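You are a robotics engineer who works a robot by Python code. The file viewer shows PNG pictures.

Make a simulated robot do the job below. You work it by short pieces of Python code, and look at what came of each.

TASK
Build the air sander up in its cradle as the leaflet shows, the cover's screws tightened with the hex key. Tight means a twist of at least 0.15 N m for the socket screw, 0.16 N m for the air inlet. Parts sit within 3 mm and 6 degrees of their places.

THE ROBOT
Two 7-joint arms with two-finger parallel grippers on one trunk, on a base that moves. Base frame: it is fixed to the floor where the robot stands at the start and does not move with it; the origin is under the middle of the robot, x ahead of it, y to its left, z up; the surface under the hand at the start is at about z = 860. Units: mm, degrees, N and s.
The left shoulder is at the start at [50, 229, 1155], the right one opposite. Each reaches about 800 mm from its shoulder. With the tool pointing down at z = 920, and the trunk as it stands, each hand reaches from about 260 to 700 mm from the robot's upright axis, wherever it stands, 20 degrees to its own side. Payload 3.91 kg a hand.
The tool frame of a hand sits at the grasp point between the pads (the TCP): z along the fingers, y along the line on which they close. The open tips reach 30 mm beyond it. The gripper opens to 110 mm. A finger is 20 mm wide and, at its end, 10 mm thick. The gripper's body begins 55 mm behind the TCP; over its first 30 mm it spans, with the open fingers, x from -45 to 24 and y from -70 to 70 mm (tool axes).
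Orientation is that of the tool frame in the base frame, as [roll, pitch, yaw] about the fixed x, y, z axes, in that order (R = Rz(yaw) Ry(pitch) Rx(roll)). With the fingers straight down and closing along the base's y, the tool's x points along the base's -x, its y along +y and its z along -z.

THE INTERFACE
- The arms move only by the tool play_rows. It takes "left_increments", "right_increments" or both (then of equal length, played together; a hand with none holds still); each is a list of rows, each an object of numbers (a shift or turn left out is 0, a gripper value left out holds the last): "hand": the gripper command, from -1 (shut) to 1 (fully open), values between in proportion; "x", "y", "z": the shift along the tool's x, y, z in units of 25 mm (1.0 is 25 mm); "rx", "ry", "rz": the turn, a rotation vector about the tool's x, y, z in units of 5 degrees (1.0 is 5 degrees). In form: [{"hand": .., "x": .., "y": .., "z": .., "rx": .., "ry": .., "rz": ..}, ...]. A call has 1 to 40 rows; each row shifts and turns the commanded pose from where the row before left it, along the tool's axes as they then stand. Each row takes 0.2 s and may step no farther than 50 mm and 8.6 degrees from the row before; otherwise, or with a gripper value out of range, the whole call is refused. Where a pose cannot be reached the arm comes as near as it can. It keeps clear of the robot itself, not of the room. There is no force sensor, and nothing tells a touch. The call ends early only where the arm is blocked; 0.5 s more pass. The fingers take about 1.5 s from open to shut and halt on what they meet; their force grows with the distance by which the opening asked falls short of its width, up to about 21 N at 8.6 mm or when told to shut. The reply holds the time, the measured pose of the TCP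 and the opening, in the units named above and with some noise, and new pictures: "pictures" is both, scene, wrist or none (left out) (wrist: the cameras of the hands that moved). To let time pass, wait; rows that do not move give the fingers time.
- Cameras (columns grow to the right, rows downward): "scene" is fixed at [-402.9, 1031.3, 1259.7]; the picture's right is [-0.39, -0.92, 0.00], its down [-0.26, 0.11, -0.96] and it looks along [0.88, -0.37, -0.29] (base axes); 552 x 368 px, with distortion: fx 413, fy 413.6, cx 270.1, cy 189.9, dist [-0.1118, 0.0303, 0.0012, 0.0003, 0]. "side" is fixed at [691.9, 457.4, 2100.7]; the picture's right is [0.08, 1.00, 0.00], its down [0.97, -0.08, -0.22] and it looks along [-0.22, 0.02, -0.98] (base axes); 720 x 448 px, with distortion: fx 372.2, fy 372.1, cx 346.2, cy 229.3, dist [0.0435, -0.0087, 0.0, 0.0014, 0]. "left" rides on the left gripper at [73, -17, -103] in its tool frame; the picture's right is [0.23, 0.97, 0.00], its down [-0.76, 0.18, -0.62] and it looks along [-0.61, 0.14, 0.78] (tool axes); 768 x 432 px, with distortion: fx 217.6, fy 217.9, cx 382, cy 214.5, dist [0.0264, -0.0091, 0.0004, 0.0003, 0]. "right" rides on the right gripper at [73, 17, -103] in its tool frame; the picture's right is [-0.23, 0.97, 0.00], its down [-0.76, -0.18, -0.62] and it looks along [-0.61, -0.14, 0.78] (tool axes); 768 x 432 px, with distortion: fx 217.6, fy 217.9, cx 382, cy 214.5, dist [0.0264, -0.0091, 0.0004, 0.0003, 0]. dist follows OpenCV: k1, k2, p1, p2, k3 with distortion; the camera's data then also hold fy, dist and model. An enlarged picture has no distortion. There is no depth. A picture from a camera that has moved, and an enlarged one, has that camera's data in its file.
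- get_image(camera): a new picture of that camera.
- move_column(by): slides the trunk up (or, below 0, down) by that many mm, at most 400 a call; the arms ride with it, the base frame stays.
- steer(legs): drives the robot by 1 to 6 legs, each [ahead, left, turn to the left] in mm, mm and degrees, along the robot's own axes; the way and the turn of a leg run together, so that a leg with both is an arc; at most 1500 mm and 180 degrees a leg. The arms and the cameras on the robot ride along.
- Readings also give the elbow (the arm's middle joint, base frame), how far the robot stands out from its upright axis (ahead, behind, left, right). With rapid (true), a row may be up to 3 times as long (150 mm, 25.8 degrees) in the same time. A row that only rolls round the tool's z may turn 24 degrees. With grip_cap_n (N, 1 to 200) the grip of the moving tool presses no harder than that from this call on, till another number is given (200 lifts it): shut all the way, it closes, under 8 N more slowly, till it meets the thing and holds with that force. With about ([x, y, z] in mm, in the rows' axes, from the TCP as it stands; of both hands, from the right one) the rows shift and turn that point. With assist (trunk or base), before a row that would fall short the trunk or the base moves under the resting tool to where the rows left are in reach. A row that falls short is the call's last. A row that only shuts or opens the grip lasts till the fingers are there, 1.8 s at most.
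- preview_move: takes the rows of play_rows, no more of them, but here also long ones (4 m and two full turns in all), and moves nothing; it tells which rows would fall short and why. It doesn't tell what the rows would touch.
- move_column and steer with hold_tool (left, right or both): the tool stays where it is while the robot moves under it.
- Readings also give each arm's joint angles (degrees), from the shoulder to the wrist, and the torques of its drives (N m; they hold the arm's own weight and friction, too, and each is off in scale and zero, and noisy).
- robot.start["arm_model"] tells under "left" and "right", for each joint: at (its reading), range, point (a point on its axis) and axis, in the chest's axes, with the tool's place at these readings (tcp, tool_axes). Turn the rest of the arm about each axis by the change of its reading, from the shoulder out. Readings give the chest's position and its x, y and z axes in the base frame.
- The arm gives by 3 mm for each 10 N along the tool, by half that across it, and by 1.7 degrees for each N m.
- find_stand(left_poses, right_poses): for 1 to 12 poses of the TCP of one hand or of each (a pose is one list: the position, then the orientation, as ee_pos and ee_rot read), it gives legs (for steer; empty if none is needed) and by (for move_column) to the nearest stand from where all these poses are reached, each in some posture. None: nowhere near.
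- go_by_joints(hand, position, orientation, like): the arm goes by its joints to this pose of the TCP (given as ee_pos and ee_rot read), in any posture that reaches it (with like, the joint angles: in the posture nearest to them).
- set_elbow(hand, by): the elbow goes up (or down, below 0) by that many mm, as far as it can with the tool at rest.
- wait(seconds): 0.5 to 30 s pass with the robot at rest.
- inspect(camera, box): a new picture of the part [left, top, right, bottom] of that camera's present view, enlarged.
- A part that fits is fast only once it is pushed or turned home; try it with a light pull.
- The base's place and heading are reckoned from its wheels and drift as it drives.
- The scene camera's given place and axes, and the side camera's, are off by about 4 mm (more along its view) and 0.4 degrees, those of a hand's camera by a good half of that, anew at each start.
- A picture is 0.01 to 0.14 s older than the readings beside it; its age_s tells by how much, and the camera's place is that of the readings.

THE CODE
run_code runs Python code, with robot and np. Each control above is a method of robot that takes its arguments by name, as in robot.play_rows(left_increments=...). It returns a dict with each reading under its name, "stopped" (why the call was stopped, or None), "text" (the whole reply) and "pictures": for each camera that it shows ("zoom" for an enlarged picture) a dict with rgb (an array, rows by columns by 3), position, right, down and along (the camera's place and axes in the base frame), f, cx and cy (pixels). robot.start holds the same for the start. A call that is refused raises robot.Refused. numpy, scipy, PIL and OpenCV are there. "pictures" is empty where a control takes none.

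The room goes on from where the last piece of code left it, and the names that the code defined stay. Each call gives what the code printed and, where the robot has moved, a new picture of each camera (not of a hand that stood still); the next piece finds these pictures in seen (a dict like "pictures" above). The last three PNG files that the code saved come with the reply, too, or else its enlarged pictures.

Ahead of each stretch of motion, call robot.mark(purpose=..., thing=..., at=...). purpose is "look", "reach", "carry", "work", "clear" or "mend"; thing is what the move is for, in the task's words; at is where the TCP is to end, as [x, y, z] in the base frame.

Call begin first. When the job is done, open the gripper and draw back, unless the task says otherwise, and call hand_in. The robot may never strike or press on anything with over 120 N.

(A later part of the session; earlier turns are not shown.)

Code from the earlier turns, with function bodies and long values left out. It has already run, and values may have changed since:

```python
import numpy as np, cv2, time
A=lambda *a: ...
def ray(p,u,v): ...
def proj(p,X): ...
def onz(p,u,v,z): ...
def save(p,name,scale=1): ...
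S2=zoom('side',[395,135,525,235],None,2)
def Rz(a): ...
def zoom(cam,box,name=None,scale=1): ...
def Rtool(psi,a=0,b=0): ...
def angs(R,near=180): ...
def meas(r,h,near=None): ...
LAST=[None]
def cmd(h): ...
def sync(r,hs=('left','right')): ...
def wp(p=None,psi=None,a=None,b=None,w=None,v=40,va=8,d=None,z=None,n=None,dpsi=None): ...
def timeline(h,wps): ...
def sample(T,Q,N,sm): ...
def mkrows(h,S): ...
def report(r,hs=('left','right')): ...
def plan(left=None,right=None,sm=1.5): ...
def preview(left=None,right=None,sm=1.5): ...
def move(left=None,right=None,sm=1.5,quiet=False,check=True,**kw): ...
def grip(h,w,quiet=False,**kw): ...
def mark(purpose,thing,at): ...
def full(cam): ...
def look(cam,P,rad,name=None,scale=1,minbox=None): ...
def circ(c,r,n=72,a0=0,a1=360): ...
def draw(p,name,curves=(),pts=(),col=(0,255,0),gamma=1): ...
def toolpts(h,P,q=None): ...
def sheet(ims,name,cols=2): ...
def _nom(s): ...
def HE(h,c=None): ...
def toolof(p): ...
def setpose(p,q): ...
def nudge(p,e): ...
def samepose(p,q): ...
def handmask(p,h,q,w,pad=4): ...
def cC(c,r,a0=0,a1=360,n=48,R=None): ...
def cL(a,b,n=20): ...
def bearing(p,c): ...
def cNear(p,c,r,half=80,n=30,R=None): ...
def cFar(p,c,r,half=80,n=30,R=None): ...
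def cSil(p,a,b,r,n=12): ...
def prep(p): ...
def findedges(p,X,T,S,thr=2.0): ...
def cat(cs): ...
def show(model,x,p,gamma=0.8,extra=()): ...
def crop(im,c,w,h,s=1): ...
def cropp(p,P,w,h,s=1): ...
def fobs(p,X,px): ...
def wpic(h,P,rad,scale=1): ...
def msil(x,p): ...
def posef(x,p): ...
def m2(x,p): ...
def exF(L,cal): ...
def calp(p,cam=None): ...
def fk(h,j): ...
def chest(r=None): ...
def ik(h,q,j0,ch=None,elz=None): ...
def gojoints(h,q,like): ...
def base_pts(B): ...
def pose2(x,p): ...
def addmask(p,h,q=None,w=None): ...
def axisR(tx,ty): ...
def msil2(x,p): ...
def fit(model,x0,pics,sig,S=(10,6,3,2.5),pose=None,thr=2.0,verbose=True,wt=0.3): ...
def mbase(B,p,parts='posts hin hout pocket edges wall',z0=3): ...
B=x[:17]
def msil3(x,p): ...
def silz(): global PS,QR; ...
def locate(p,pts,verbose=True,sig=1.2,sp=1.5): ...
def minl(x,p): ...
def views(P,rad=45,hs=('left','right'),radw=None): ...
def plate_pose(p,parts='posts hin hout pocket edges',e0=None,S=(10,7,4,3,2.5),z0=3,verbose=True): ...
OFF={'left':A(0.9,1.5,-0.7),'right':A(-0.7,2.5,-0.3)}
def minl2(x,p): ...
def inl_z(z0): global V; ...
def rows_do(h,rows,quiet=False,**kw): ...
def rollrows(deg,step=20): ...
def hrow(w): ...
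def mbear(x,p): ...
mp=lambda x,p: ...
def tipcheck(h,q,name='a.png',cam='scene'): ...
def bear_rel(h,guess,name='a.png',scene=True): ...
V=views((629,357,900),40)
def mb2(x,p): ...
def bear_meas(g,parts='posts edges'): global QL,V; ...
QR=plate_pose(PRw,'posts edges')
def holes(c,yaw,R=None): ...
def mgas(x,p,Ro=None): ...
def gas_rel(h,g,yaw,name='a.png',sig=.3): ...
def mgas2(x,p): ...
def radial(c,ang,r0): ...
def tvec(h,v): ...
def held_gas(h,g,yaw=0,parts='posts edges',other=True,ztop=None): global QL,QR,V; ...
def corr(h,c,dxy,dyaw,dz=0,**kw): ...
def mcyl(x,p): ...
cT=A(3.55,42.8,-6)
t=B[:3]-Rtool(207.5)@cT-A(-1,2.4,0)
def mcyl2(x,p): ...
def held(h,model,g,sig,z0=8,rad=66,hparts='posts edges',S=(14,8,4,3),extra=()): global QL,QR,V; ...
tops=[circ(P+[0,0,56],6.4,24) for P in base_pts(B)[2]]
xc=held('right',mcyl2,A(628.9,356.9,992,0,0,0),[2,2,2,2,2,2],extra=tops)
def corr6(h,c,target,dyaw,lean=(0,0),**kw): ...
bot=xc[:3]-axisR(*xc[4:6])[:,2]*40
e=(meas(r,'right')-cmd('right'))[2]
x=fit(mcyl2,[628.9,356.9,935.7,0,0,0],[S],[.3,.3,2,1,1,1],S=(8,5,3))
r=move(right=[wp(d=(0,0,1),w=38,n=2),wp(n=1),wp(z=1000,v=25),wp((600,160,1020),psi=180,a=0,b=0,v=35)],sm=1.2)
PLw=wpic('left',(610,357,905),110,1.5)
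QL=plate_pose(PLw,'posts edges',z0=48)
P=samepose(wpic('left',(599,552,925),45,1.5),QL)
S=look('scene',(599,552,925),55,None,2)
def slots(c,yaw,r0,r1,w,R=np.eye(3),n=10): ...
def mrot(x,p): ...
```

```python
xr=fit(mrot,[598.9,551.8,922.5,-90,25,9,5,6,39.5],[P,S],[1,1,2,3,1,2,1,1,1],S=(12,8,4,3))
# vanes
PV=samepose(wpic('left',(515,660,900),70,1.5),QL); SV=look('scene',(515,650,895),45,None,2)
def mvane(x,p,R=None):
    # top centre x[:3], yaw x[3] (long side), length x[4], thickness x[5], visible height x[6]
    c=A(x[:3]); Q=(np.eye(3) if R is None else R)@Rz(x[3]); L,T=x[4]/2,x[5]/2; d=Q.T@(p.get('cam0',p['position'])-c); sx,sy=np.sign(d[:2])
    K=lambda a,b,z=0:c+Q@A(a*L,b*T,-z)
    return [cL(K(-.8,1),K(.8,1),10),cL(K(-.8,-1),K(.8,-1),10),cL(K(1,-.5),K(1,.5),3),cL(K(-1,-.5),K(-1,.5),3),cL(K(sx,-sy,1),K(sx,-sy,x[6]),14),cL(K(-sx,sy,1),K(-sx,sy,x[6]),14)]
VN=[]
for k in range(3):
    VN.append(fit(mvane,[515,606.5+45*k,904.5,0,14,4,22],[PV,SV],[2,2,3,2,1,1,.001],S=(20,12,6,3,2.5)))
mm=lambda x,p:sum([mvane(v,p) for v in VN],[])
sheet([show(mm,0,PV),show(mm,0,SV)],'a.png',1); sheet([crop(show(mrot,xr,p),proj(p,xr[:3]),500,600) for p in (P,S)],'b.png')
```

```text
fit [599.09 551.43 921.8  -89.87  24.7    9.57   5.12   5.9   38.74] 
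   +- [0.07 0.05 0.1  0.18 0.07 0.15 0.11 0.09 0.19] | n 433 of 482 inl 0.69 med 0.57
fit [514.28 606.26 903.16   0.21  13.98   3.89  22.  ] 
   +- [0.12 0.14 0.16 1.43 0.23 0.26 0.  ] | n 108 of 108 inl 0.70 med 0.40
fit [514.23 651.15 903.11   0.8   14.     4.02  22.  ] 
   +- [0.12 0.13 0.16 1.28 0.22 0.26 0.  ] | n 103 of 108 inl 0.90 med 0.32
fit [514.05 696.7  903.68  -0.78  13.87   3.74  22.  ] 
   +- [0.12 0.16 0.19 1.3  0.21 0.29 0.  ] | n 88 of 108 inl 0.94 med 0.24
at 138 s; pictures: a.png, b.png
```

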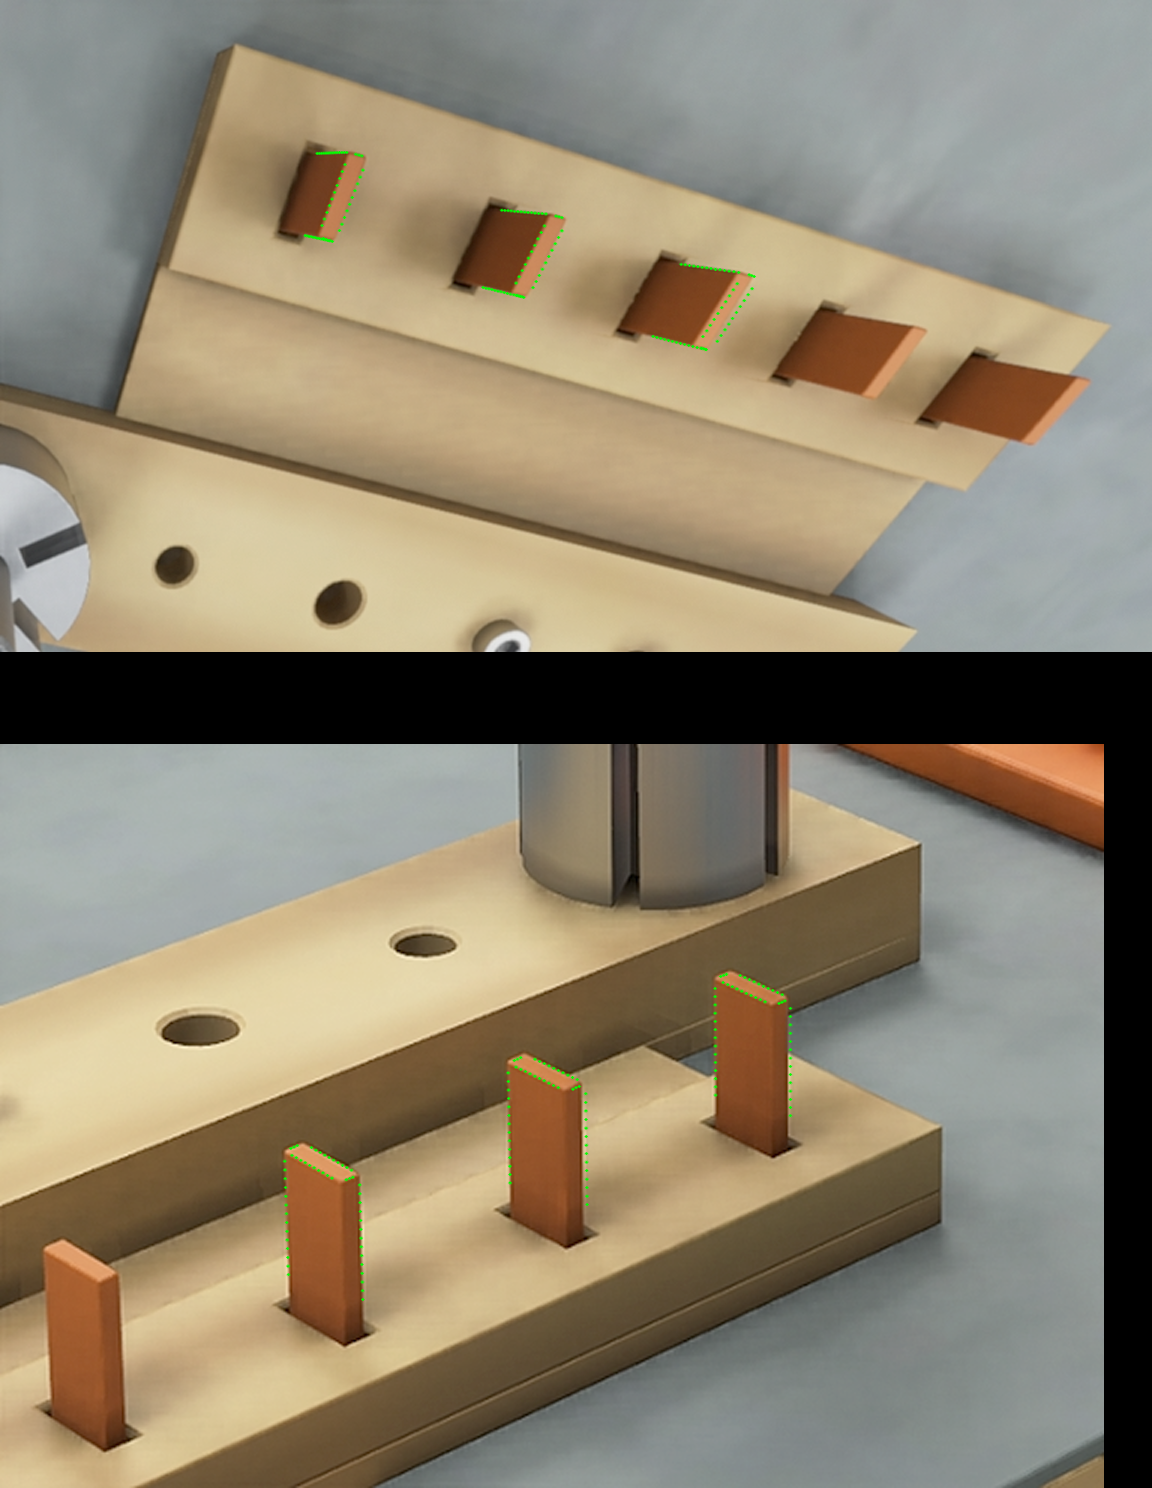

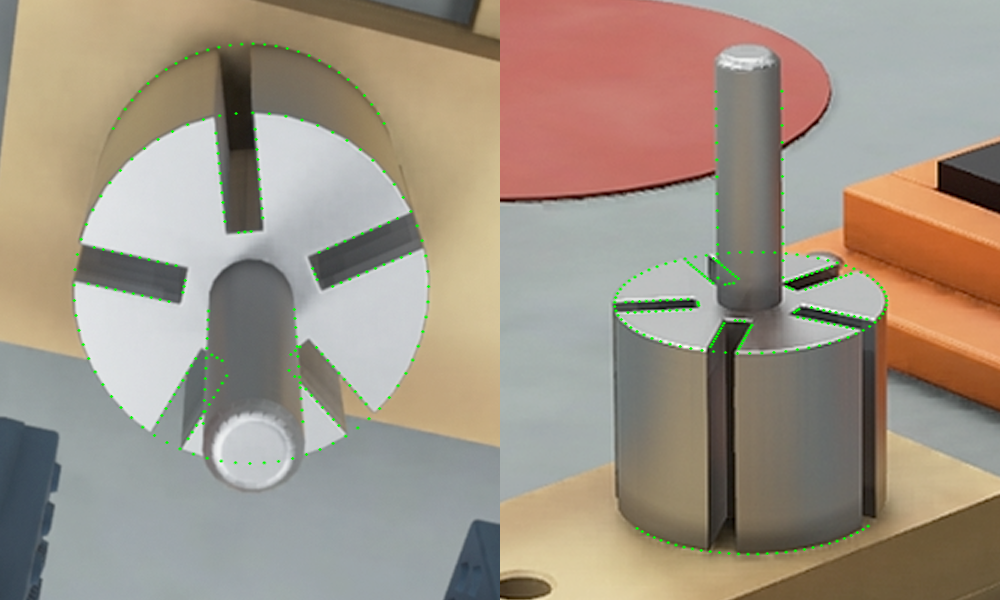

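```python
Z6=zoom('scene',[160,120,252,181],None,4); Z7=zoom('scene',[30,165,122,226],None,4); Z12=zoom('scene',[150,148,242,209],None,4)
fs=full('scene')
def cr(Z,px,w,h):
    o,d=ray(fs,*px); return crop(Z['rgb'],proj(Z,o+d*1000),w,h)
K6,K7,K12=cr(Z6,(192,146),640,700),cr(Z7,(67,199),800,800),cr(Z12,(201,175),760,760)
save(K6,'a.png'); save(K7,'b.png'); save(K12,'c.png')
```

```text
at 138 s; pictures: a.png, b.png, c.png
```

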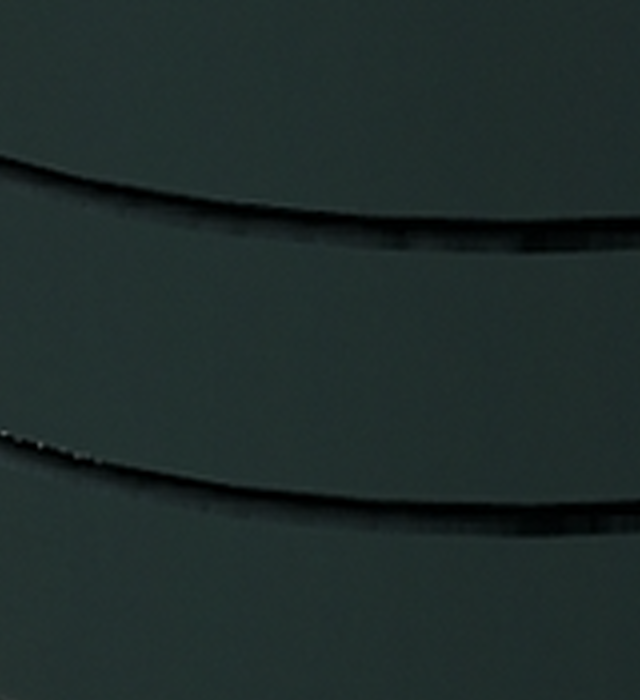

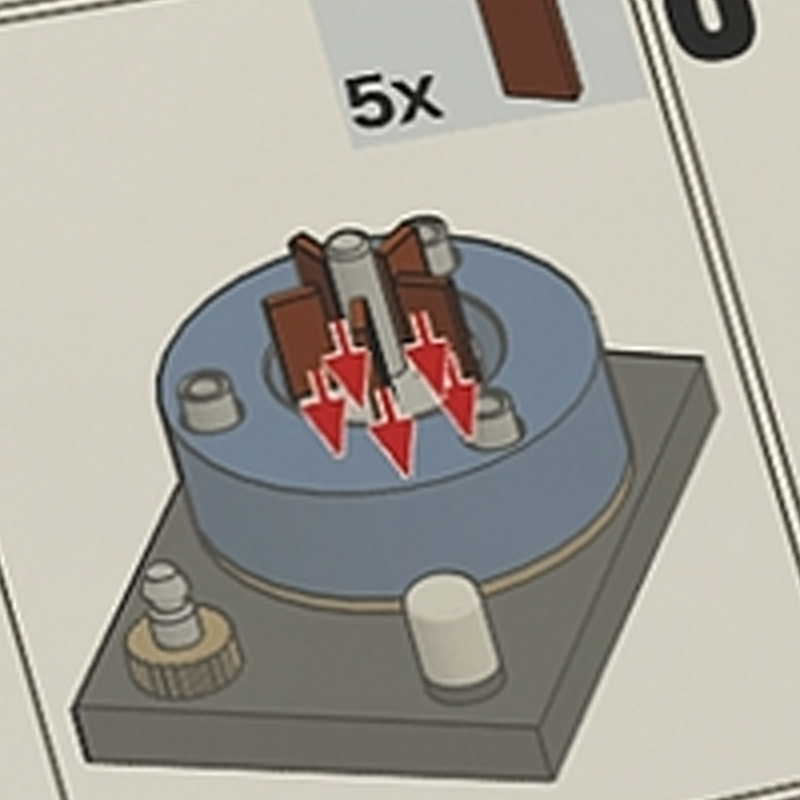

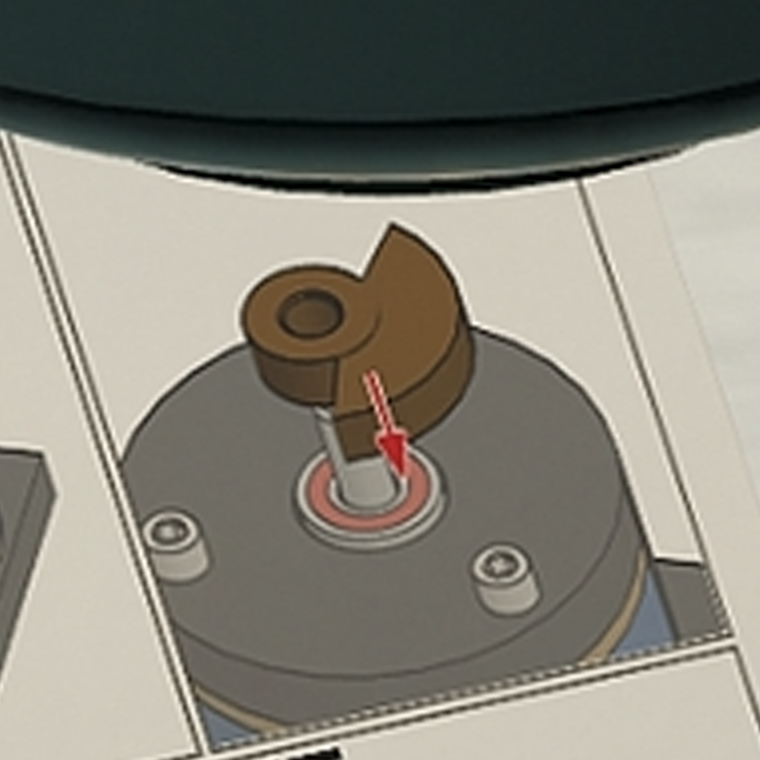

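```python
mark('reach','rotor',(599.1,551.4,965))
r=move(left=[wp((598.1,550.4,1000),w=26,a=-0.2,v=22),wp(z=965.7,v=14)],quiet=True); r=grip('left',0)
mark('carry','rotor',(628.9,356.9,978))
r=move(left=[wp(d=(0,0,18),v=8),wp(z=1052,v=25),wp((628.3,355.6,1055),v=32),wp(z=1024,v=12)])
def mrot2(x,p):
    c=A(x[:3]); R=axisR(x[4],x[5]); ax=R[:,2]
    cs=[cC(c,24.75,n=72,R=R)]+slots(c,x[3],9.57,24.75,5.1,R)+cSil(p,c+ax*2,c+ax*12,5.9,6)+[cNear(p,c-ax*38.8,24.75,60,R=R)]
    if p['cam']=='scene': cs+=cSil(p,c,c-ax*38,24.75,16)
    return cs
xr=held('left',mrot2,A(628.9,356.9,980,-90,0,0),[2,2,2,2,1,1],z0=48,rad=50)
```

```text
t=140.0 left cmd [598.1 550.4 965.7 180.   -0.2   0. ] err [ 0.66 -0.18  0.5  -0.06 -0.1  -0.  ] w 12.0 
    j [ 86.2  53.1 -85.6 115.5  88.2 -92.1  62.1] tq [10.2   0.64  6.35  0.99 -0.07 -0.05  0.08]
t=143.6 left cmd [ 628.3  355.6 1024.   180.    -0.2    0. ] err [ 1.56 -0.7   0.   -0.06  0.    0.1 ] w 12.0 
    j [ 93.1  16.7 -84.3  93.2  93.1 -96.2  76.6] tq [14.22  0.06  8.49  0.5  -0.06 -0.02  0.09]
tool [ 629.82  356.84 1023.25  179.73   -0.13    0.11] minus cmd [ 1.52  1.24 -0.75 -0.27  0.07  0.11]
tool [ 599.08  162.48 1018.6   180.31   -0.13   -0.1 ] minus cmd [-0.92  2.48 -1.4   0.31 -0.13 -0.1 ]
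fit [629.8  356.62 979.58 -89.9    0.24   0.11  -0.06   0.06  -0.14  -0.08  -0.05  -0.02] 
   +- [0.17 0.19 0.1  0.22 0.18 0.19 0.24 0.21 0.43 0.19 0.23 0.17] | n 538 of 719 inl 0.80 med 0.43
offset from base [ 0.86 -0.26]
at 144 s; pictures: scene, left, side, a.png
```

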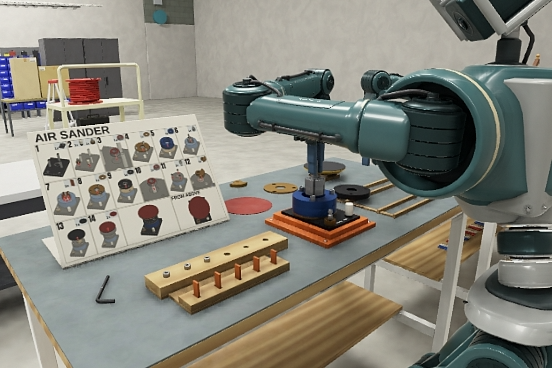

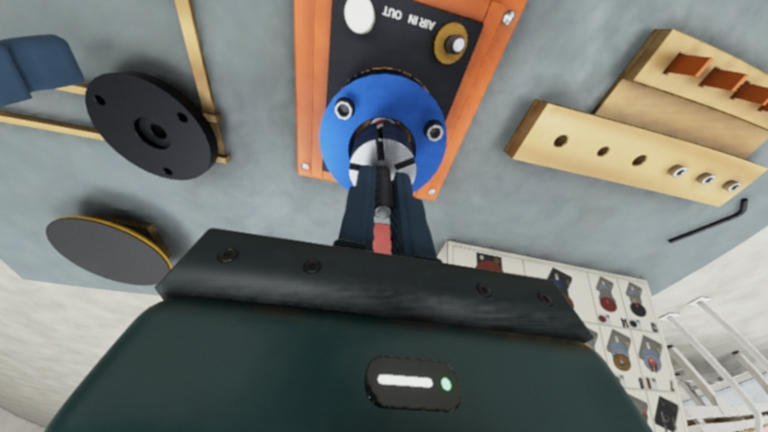

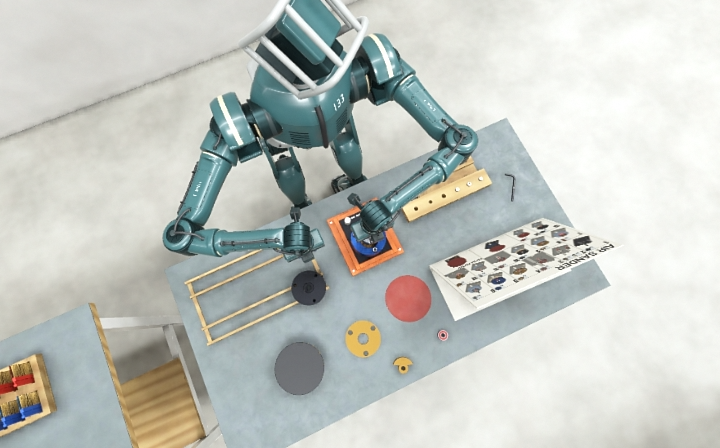

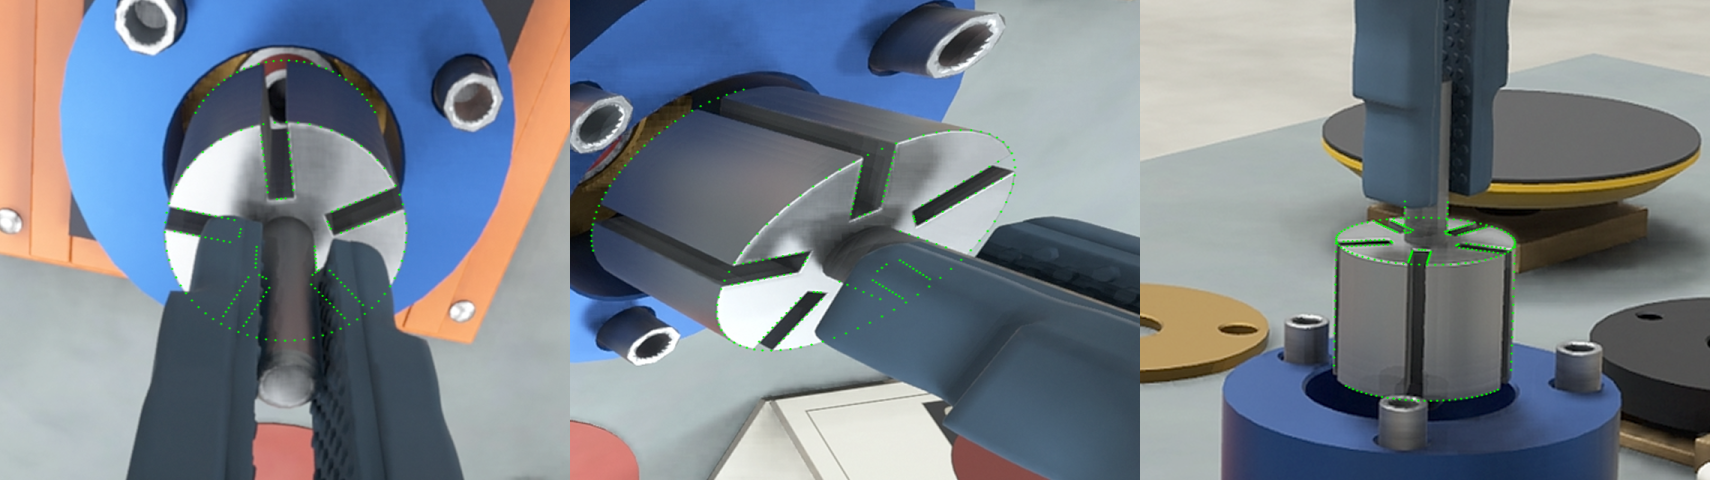

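```python
r=move(left=[wp(d=(-0.6,0.35,-3),v=3),wp(d=(0,0,-27),v=9),wp(d=(0,0,-16.5),v=3.5)])
def mrot3(x,p):
    c=A(x[:3]); R=axisR(x[4],x[5]); ax=R[:,2]
    return [cC(c,24.75,n=72,R=R)]+slots(c,x[3],9.57,24.75,5.1,R)+cSil(p,c+ax*2,c+ax*12,5.9,6)
xr=held('left',mrot3,A(628.9,356.9,meas(r,'left')[2]-44.4,-90,0,0),[2,2,2,2,1,1],z0=48,rad=50)
```

```text
t=146.0 left cmd [627.7  355.95 977.5  180.    -0.2    0.  ] err [ 0.39 -0.96  1.6  -0.16 -0.2   0.1 ] w 12.0 
    j [ 88.7  17.2 -87.   94.4  88.6 -92.5  76.8] tq [12.76  0.3   7.57  1.39 -0.02 -0.14  0.12]
tool [628.93 357.36 978.19 179.8   -0.27   0.17] minus cmd [ 1.23  1.41  0.69 -0.2  -0.07  0.17]
tool [ 598.91  162.38 1018.66  180.31   -0.14   -0.1 ] minus cmd [-1.09  2.38 -1.34  0.31 -0.14 -0.1 ]
fit [629.07 356.94 935.04 -89.93  -0.05   0.1    0.18  -0.02  -0.09  -0.12  -0.05  -0.08] 
   +- [0.18 0.2  0.11 0.23 0.25 0.25 0.26 0.22 0.46 0.19 0.23 0.2 ] | n 394 of 597 inl 0.83 med 0.39
offset from base [0.13 0.06]
at 146 s; pictures: scene, left, side, a.png
```

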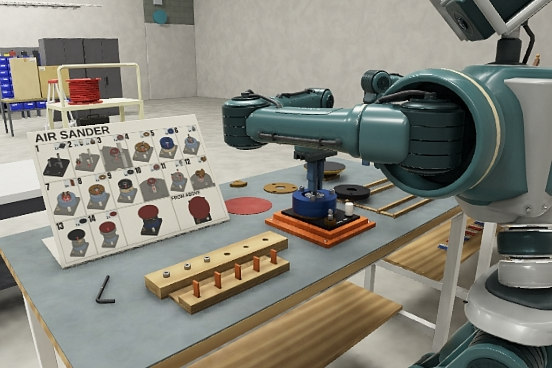

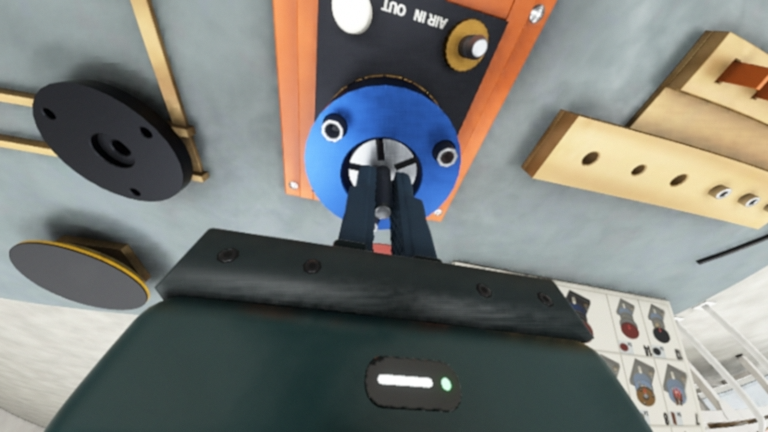

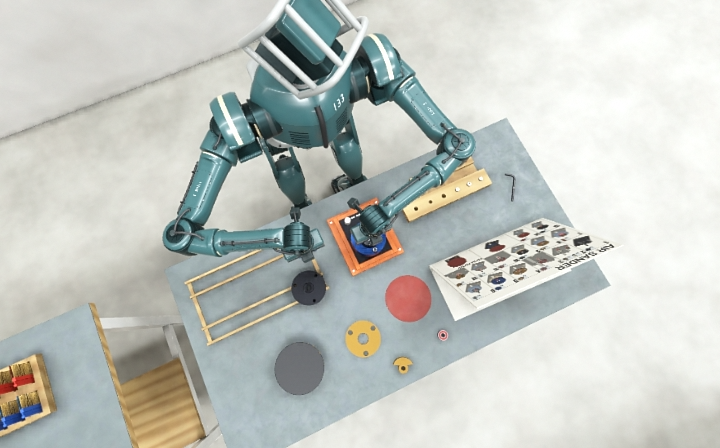

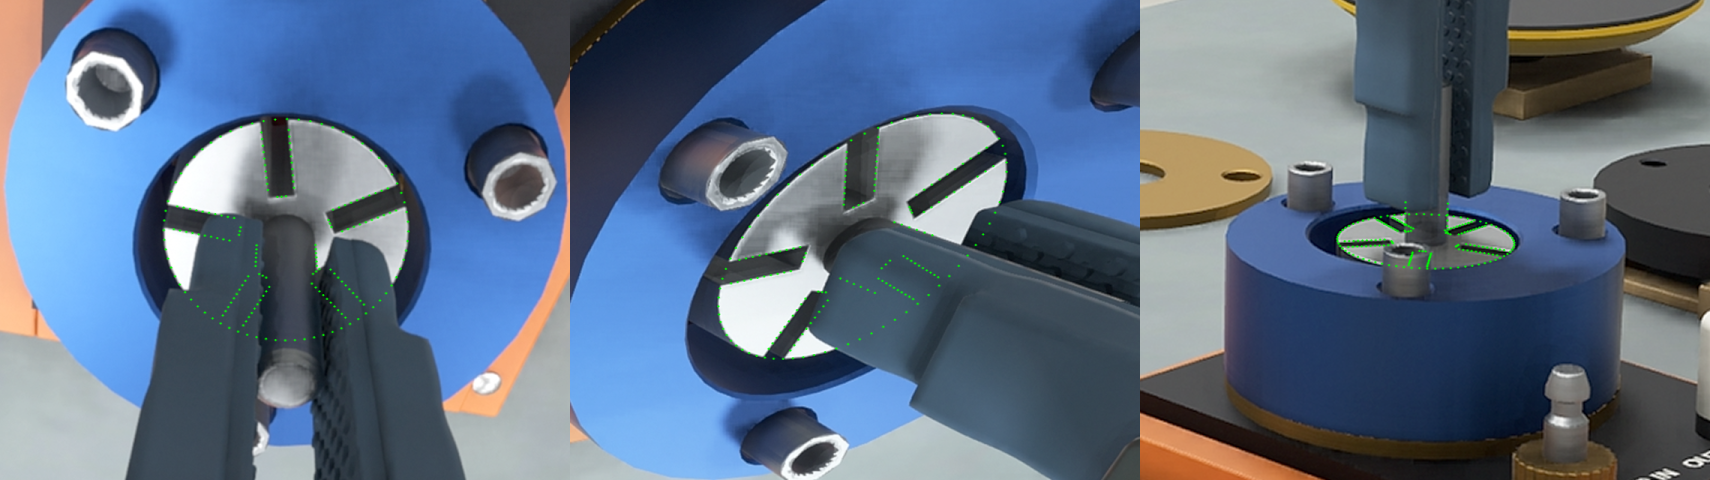

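```python
mark('clear','rotor',(629,357,1025))
r=move(left=[wp(d=(0,0,1),w=24,n=2),wp(n=1),wp(z=1022,v=22)],sm=1,quiet=True)
VP=[A(514.2,606.3+45*k,903.2) for k in range(5)]
OFF['left']=A(0.9,1.3,-0.7)
def vane_reach_wps(k,psi):
    s=np.cos(np.radians(psi)); t=VP[k]+[2*s,0,23]-OFF['left']
    return [wp((0.3*cmd('left')[0]+0.7*t[0],0.3*cmd('left')[1]+0.7*t[1],1005),psi=cmd('left')[3]*0.2+psi*0.8,w=20,v=42),wp((t[0],t[1],960),psi=psi,a=0,b=0,v=30),wp(t,v=13)]
def vane_check(k):
    P=wpic('left',VP[k],30,1.5); P=setpose(P,np.r_[cmd('left')[:3]+OFF['left'],meas(LAST[0],'left')[3:]]); P['cam0']=P['position'].copy()
    m=lambda x,p:mvane(np.r_[x[:3],0,14,4,22],p)
    x=fit(m,VP[k],[P],[2,2,.5],S=(16,10,5,3)); print('vane in tool',Rtool(*cmd('left')[3:]).T@(x-cmd('left')[:3]-OFF['left']))
    return crop(show(m,x,P),proj(P,x),500,400)
mark('reach','vane',VP[0]+[0,0,23])
r=move(left=vane_reach_wps(0,180))
save(vane_check(0),'a.png')
```

```text
t=150.9 left cmd [511.3 605.  926.9 180.   -0.    0. ] err [ 1.07  0.57  0.7  -0.26  0.    0.2 ] w 20.9 
    j [ 75.9  71.8 -84.5 133.1  81.5 -87.   61.1] tq [ 6.35  2.71  5.64  1.96  0.   -0.01  0.04]
fit [513.43 606.33 903.13] 
   +- [0.37 0.11 0.49] | n 52 of 54 inl 0.54 med 0.76
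vane in tool [-1.23  0.03 23.07]
at 151 s; pictures: scene, left, side, a.png
```

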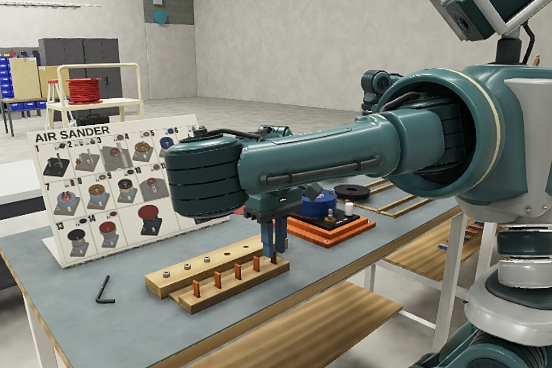

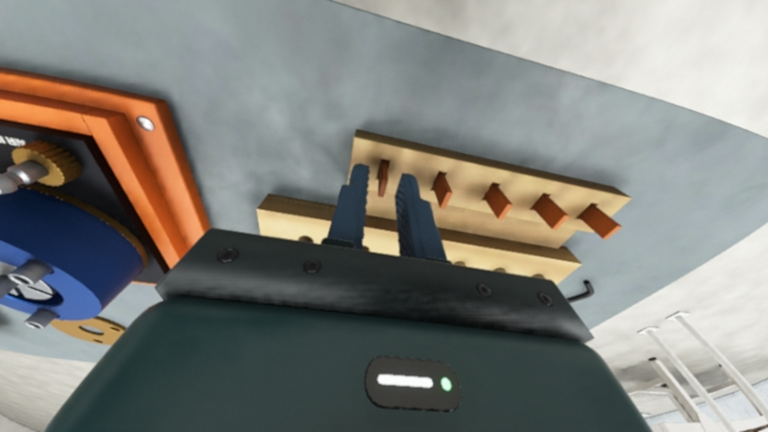

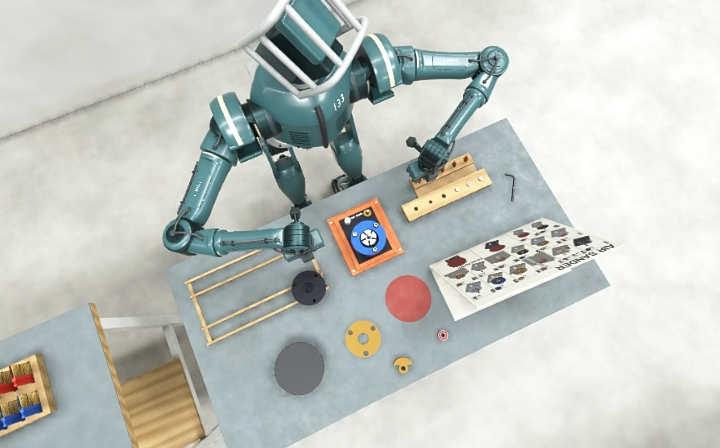

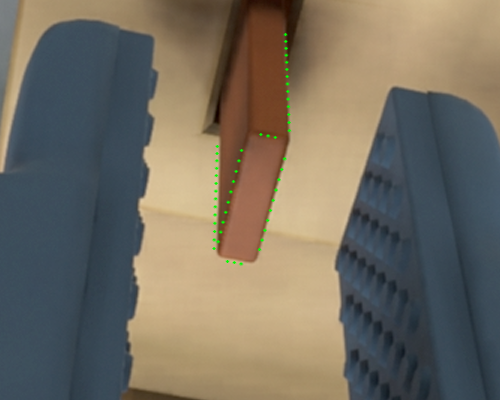

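```python
ROT=A(629.0,356.9,935.0,-90)
def vane_carry(ang,psi,high=False):
    d=A(np.cos(np.radians(ang)),np.sin(np.radians(ang)),0)
    t=ROT[:3]+d*19.2+[0,0,65]-OFF['left']; c=cmd('left'); zc=1052 if high else 1020
    mark('carry','vane',t-[0,0,32])
    o=t+d*(0 if high else 22)
    return move(left=[wp(d=(0,0,18),v=9),wp((c[0]*.85+.15*o[0],c[1]*.85+.15*o[1],1000),psi=c[3]*.9+.1*psi,v=30),wp((o[0]*.8+.2*c[0],o[1]*.8+.2*c[1],zc),psi=c[3]*.1+.9*psi,v=40),wp((o[0],o[1],zc),psi=psi,v=28)]+([] if high else [wp((t[0],t[1],1008),v=14)])+[wp(t,v=13)])
def mvh(x,p):
    # x: vane bottom centre(3), yaw, lean u, lean v, rotor x,y,yaw
    c=A(x[:3]); Q=axisR(x[4],x[5])@Rz(x[3]); d=Q.T@(p.get('cam0',p['position'])-c); sx,sy=np.sign(d[:2])
    K=lambda a,b,z=0:c+Q@A(a*6.9,b*1.9,z)
    cs=[cL(K(sx,-sy,1),K(sx,-sy,28),20),cL(K(-sx,sy,1),K(-sx,sy,28),20),cL(K(-.8,sy),K(.8,sy),12),cL(K(sx,-.6),K(sx,.6),6)]
    rc=A(x[6],x[7],ROT[2])
    return cs+[cC(rc,24.75,n=72)]+slots(rc,x[8],9.57,24.75,5.1)
def vane_meas(ang):
    global V,QL,QR
    Vw=views((610,357,905),110); g=toolpts('left',(-1.5,0,61),np.r_[cmd('left')[:3]+OFF['left'],cmd('left')[3:]]); V=views(g+[0,0,5],36)
    for k in('left','right'):
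        Q=plate_pose(Vw[k],'posts edges',z0=48,verbose=False); V[k]=samepose(V[k],Q)
    q=toolof(V['left']); g=toolpts('left',(-1.5,0,61),q)
    for p in V.values(): p['cam0']=p['position'].copy()
    ps=lambda x,p:nudge(p,np.r_[x[9:12],0,0,0]) if p['cam']=='left' else nudge(p,np.r_[x[12:15],0,0,0]) if p['cam']=='right' else p
    x=fit(lambda x,p:mvh(x[:9],p),np.r_[g,q[3],0,0,ROT[0],ROT[1],ROT[3],np.zeros(6)],list(V.values()),[1.5,1.5,1.5,.3,.8,.8,.3,.3,2]+[.5]*3+[.3]*3,S=(12,8,4,3),pose=ps)
    sheet([crop(show(mvh,x[:9],ps(x,p)),proj(p,x[:3]+[0,0,5]),500,440) for p in V.values()],'a.png',3)
    sa=x[8]+72*np.round((ang-x[8])/72); d=A(np.cos(np.radians(sa)),np.sin(np.radians(sa))); n=A(-d[1],d[0]); rel=x[:2]-x[6:8]
    dy=(x[3]-sa+90)%180-90
    print('slot',sa,'radial %.2f lateral %.2f height %.2f dyaw %.2f'%(rel@d,rel@n,x[2]-ROT[2],dy),'lean rad/lat',x[4:6]@d,x[4:6]@n)
    ROT[3]=x[8]
    return dict(x=x,target=x[6:8]+d*17.5,dyaw=-dy)
r=grip('left',0); r=vane_carry(198,198); M=vane_meas(198)
```

```text
t=151.7 left cmd [511.3 605.  926.9 180.   -0.    0. ] err [ 0.98  0.6   0.7  -0.26  0.    0.2 ] w 3.0 
    j [ 75.9  71.8 -84.5 133.1  81.5 -87.   61. ] tq [ 6.5   2.42  5.54  1.64 -0.01 -0.06  0.07]
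t=155.2 left cmd [ 609.84  349.67 1000.7   198.     -0.      0.  ] err [ 1.15  0.45 -0.4   0.04 -0.2  -0.  ] w 3.0 
    j [ 90.3  16.5 -83.9  97.1  90.9 -96.3  98.6] tq [12.37  0.19  7.12  0.53 -0.01 -0.09  0.04]
tool [611.01 351.56 999.13 198.    -0.17  -0.14] minus cmd [ 1.17  1.9  -1.57 -0.   -0.17 -0.14]
tool [ 598.89  162.57 1018.48  180.3    -0.13   -0.09] minus cmd [-1.11  2.57 -1.52  0.3  -0.13 -0.09]
fit [612.1  352.04 937.98 198.06   0.03  -0.51 629.   357.01 -89.98  -0.09   0.01  -0.07  -0.34   0.1   -0.01] 
   +- [0.17 0.18 0.2  0.29 0.48 0.43 0.14 0.16 0.21 0.2  0.18 0.36 0.17 0.21 0.2 ] | n 465 of 735 inl 0.76 med 0.45
slot 198.02384402127953 radial 17.61 lateral -0.50 height 2.98 dyaw 0.03 lean rad/lat 0.1283218440242041 0.4990131077479108
at 155 s; pictures: scene, left, side, a.png
```

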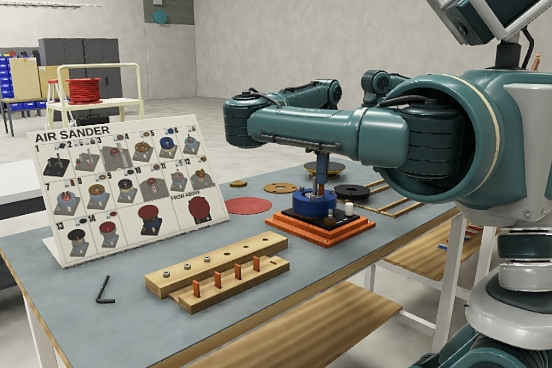

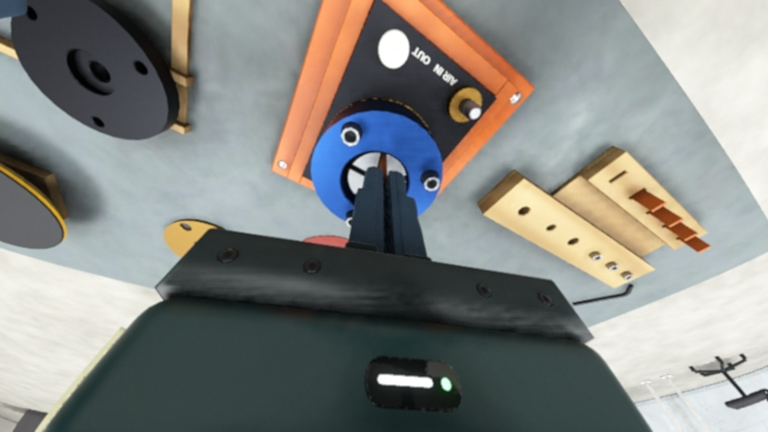

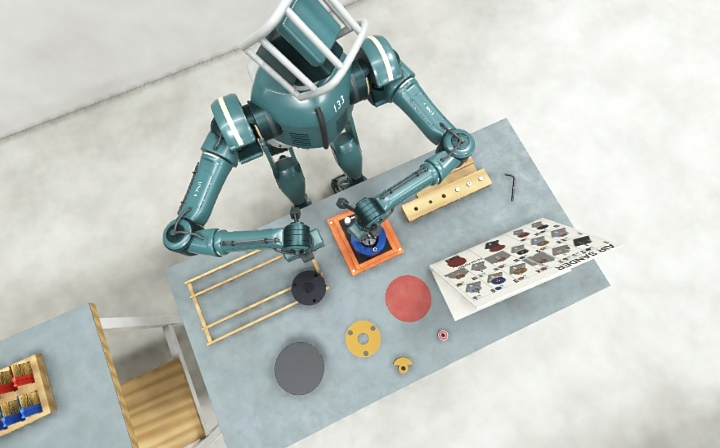

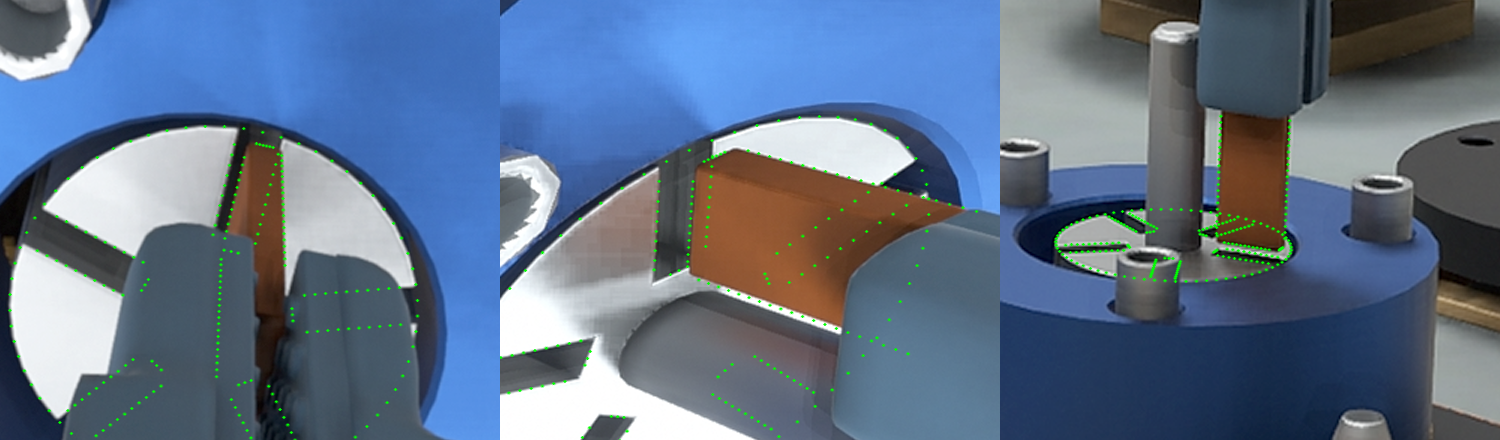

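```python
def vane_insert(M):
    x=M['x']; h=x[2]-ROT[2]; e0=(meas(LAST[0],'left')-cmd('left'))[2]
    r=move(left=[corr('left',x[:3],M['target']-x[:2],M['dyaw'],-max(h-2,0),v=2,n=1),wp(d=(0,0,-min(h,2)-4),v=3)],sm=1,quiet=True)
    e=(meas(r,'left')-cmd('left'))[2]-e0; print('entry err',e)
    if e>2.2: raise RuntimeError('blocked')
    r=move(left=[wp(d=(0,0,-24.3),v=8)],sm=1)
    mark('clear','vane',cmd('left')[:3]+[0,0,55])
    r=move(left=[wp(w=12,n=1),wp(n=2),wp(z=1022,v=20)],sm=1,quiet=True)
def rotor_view(name='b.png'):
    S=look('scene',(629,357,940),36,None,2); P=wpic('right',(629,357,940),36,1.5)
    sheet([crop(p['rgb'],proj(p,A(629,357,938)),600,450) for p in (S,P)],name)
vane_insert(M); rotor_view()
```

```text
entry err 0.7782825855651936
t=157.8 left cmd [610.09 349.22 969.42 197.97  -0.     0.  ] err [ 1.2  -0.06  0.28  0.07 -0.2  -0.  ] w 3.0 
    j [ 87.3  16.6 -85.9  97.2  87.7 -93.8  98.4] tq [11.82  0.8   6.88  1.08 -0.08  0.05  0.05]
at 160 s; pictures: scene, left, side, b.png
```

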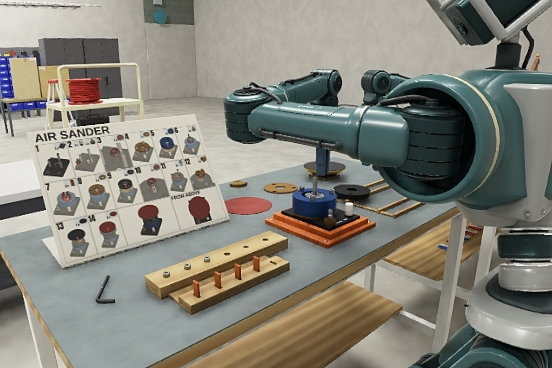

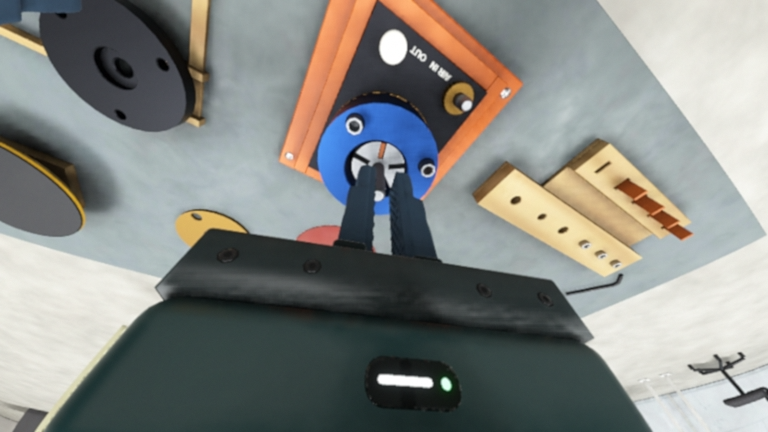

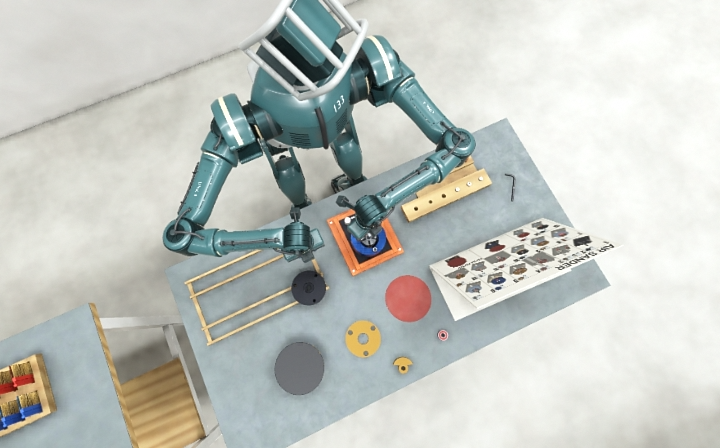

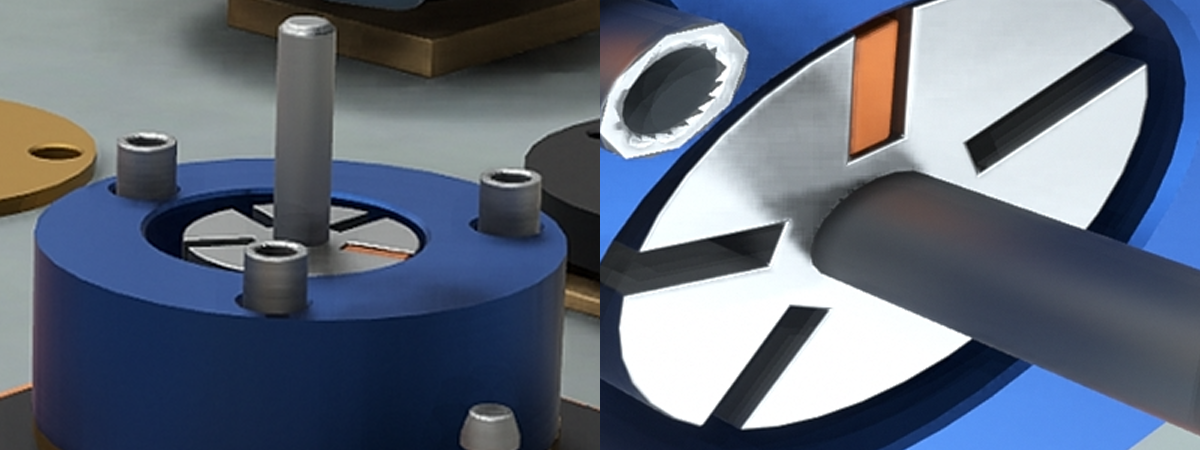

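```python
OFF['left']=A(1.3,1.5,-1.0)
mark('reach','vane',VP[1]+[0,0,23])
r=move(left=vane_reach_wps(1,180)); save(vane_check(1),'b.png')
t=ROT[:3]+A(0,-19.2,65)-OFF['left']
pv=preview(left=[wp(z=1000),wp((t[0],t[1],1052),psi=270),wp(t),wp(d=(0,0,-32))])
if 'every row' in pv['text']:
    r=grip('left',0); r=vane_carry(270,270,True); M=vane_meas(270)
```

```text
t=162.9 left cmd [510.9 649.8 927.2 180.   -0.    0. ] err [ 1.89  0.17  0.6  -0.16  0.    0.3 ] w 20.2 
    j [ 73.1  79.9 -81.3 131.4  82.7 -85.9  51.3] tq [ 5.33  2.91  5.57  1.43 -0.07  0.03  0.08]
fit [514.35 651.68 903.17] 
   +- [0.37 0.1  0.49] | n 51 of 54 inl 0.61 med 0.64
vane in tool [-2.15  0.38 23.03]
17 rows: every row is in reach
t=163.4 left cmd [510.9 649.8 927.2 180.   -0.    0. ] err [ 1.89  0.17  0.5  -0.16  0.    0.3 ] w 3.0 
    j [ 73.1  79.9 -81.3 131.4  82.7 -85.8  51.3] tq [ 5.65  3.    5.82  1.53  0.   -0.06  0.05]
t=168.1 left cmd [ 627.7  336.2 1001.   270.    -0.     0. ] err [ 1.36  0.21 -0.5  -0.16 -0.1   0.2 ] w 3.0 
    j [ 92.2  13.5 -86.2  91.   92.  -94.2 167.4] tq [12.37  1.04  6.89  0.7  -0.06  0.05  0.02]
tool [ 628.66  338.04 1000.84  269.72    0.15    0.25] minus cmd [ 0.96  1.84 -0.16 -0.28  0.15  0.25]
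tool [ 598.7   162.42 1018.71  180.31   -0.13   -0.1 ] minus cmd [-1.3   2.42 -1.29  0.31 -0.13 -0.1 ]
fit [629.05 339.52 939.24 269.7    0.15   0.18 629.07 357.06 -89.89   0.18  -0.36  -0.26  -0.28   0.07  -0.05] 
   +- [0.16 0.2  0.16 0.29 0.34 0.56 0.13 0.15 0.18 0.14 0.22 0.37 0.17 0.21 0.2 ] | n 482 of 735 inl 0.78 med 0.41
slot 270.1097379596739 radial 17.54 lateral -0.06 height 4.24 dyaw -0.41 lean rad/lat -0.17954219592852486 0.1484205287804997
at 168 s; pictures: scene, left, side, b.png, a.png
```

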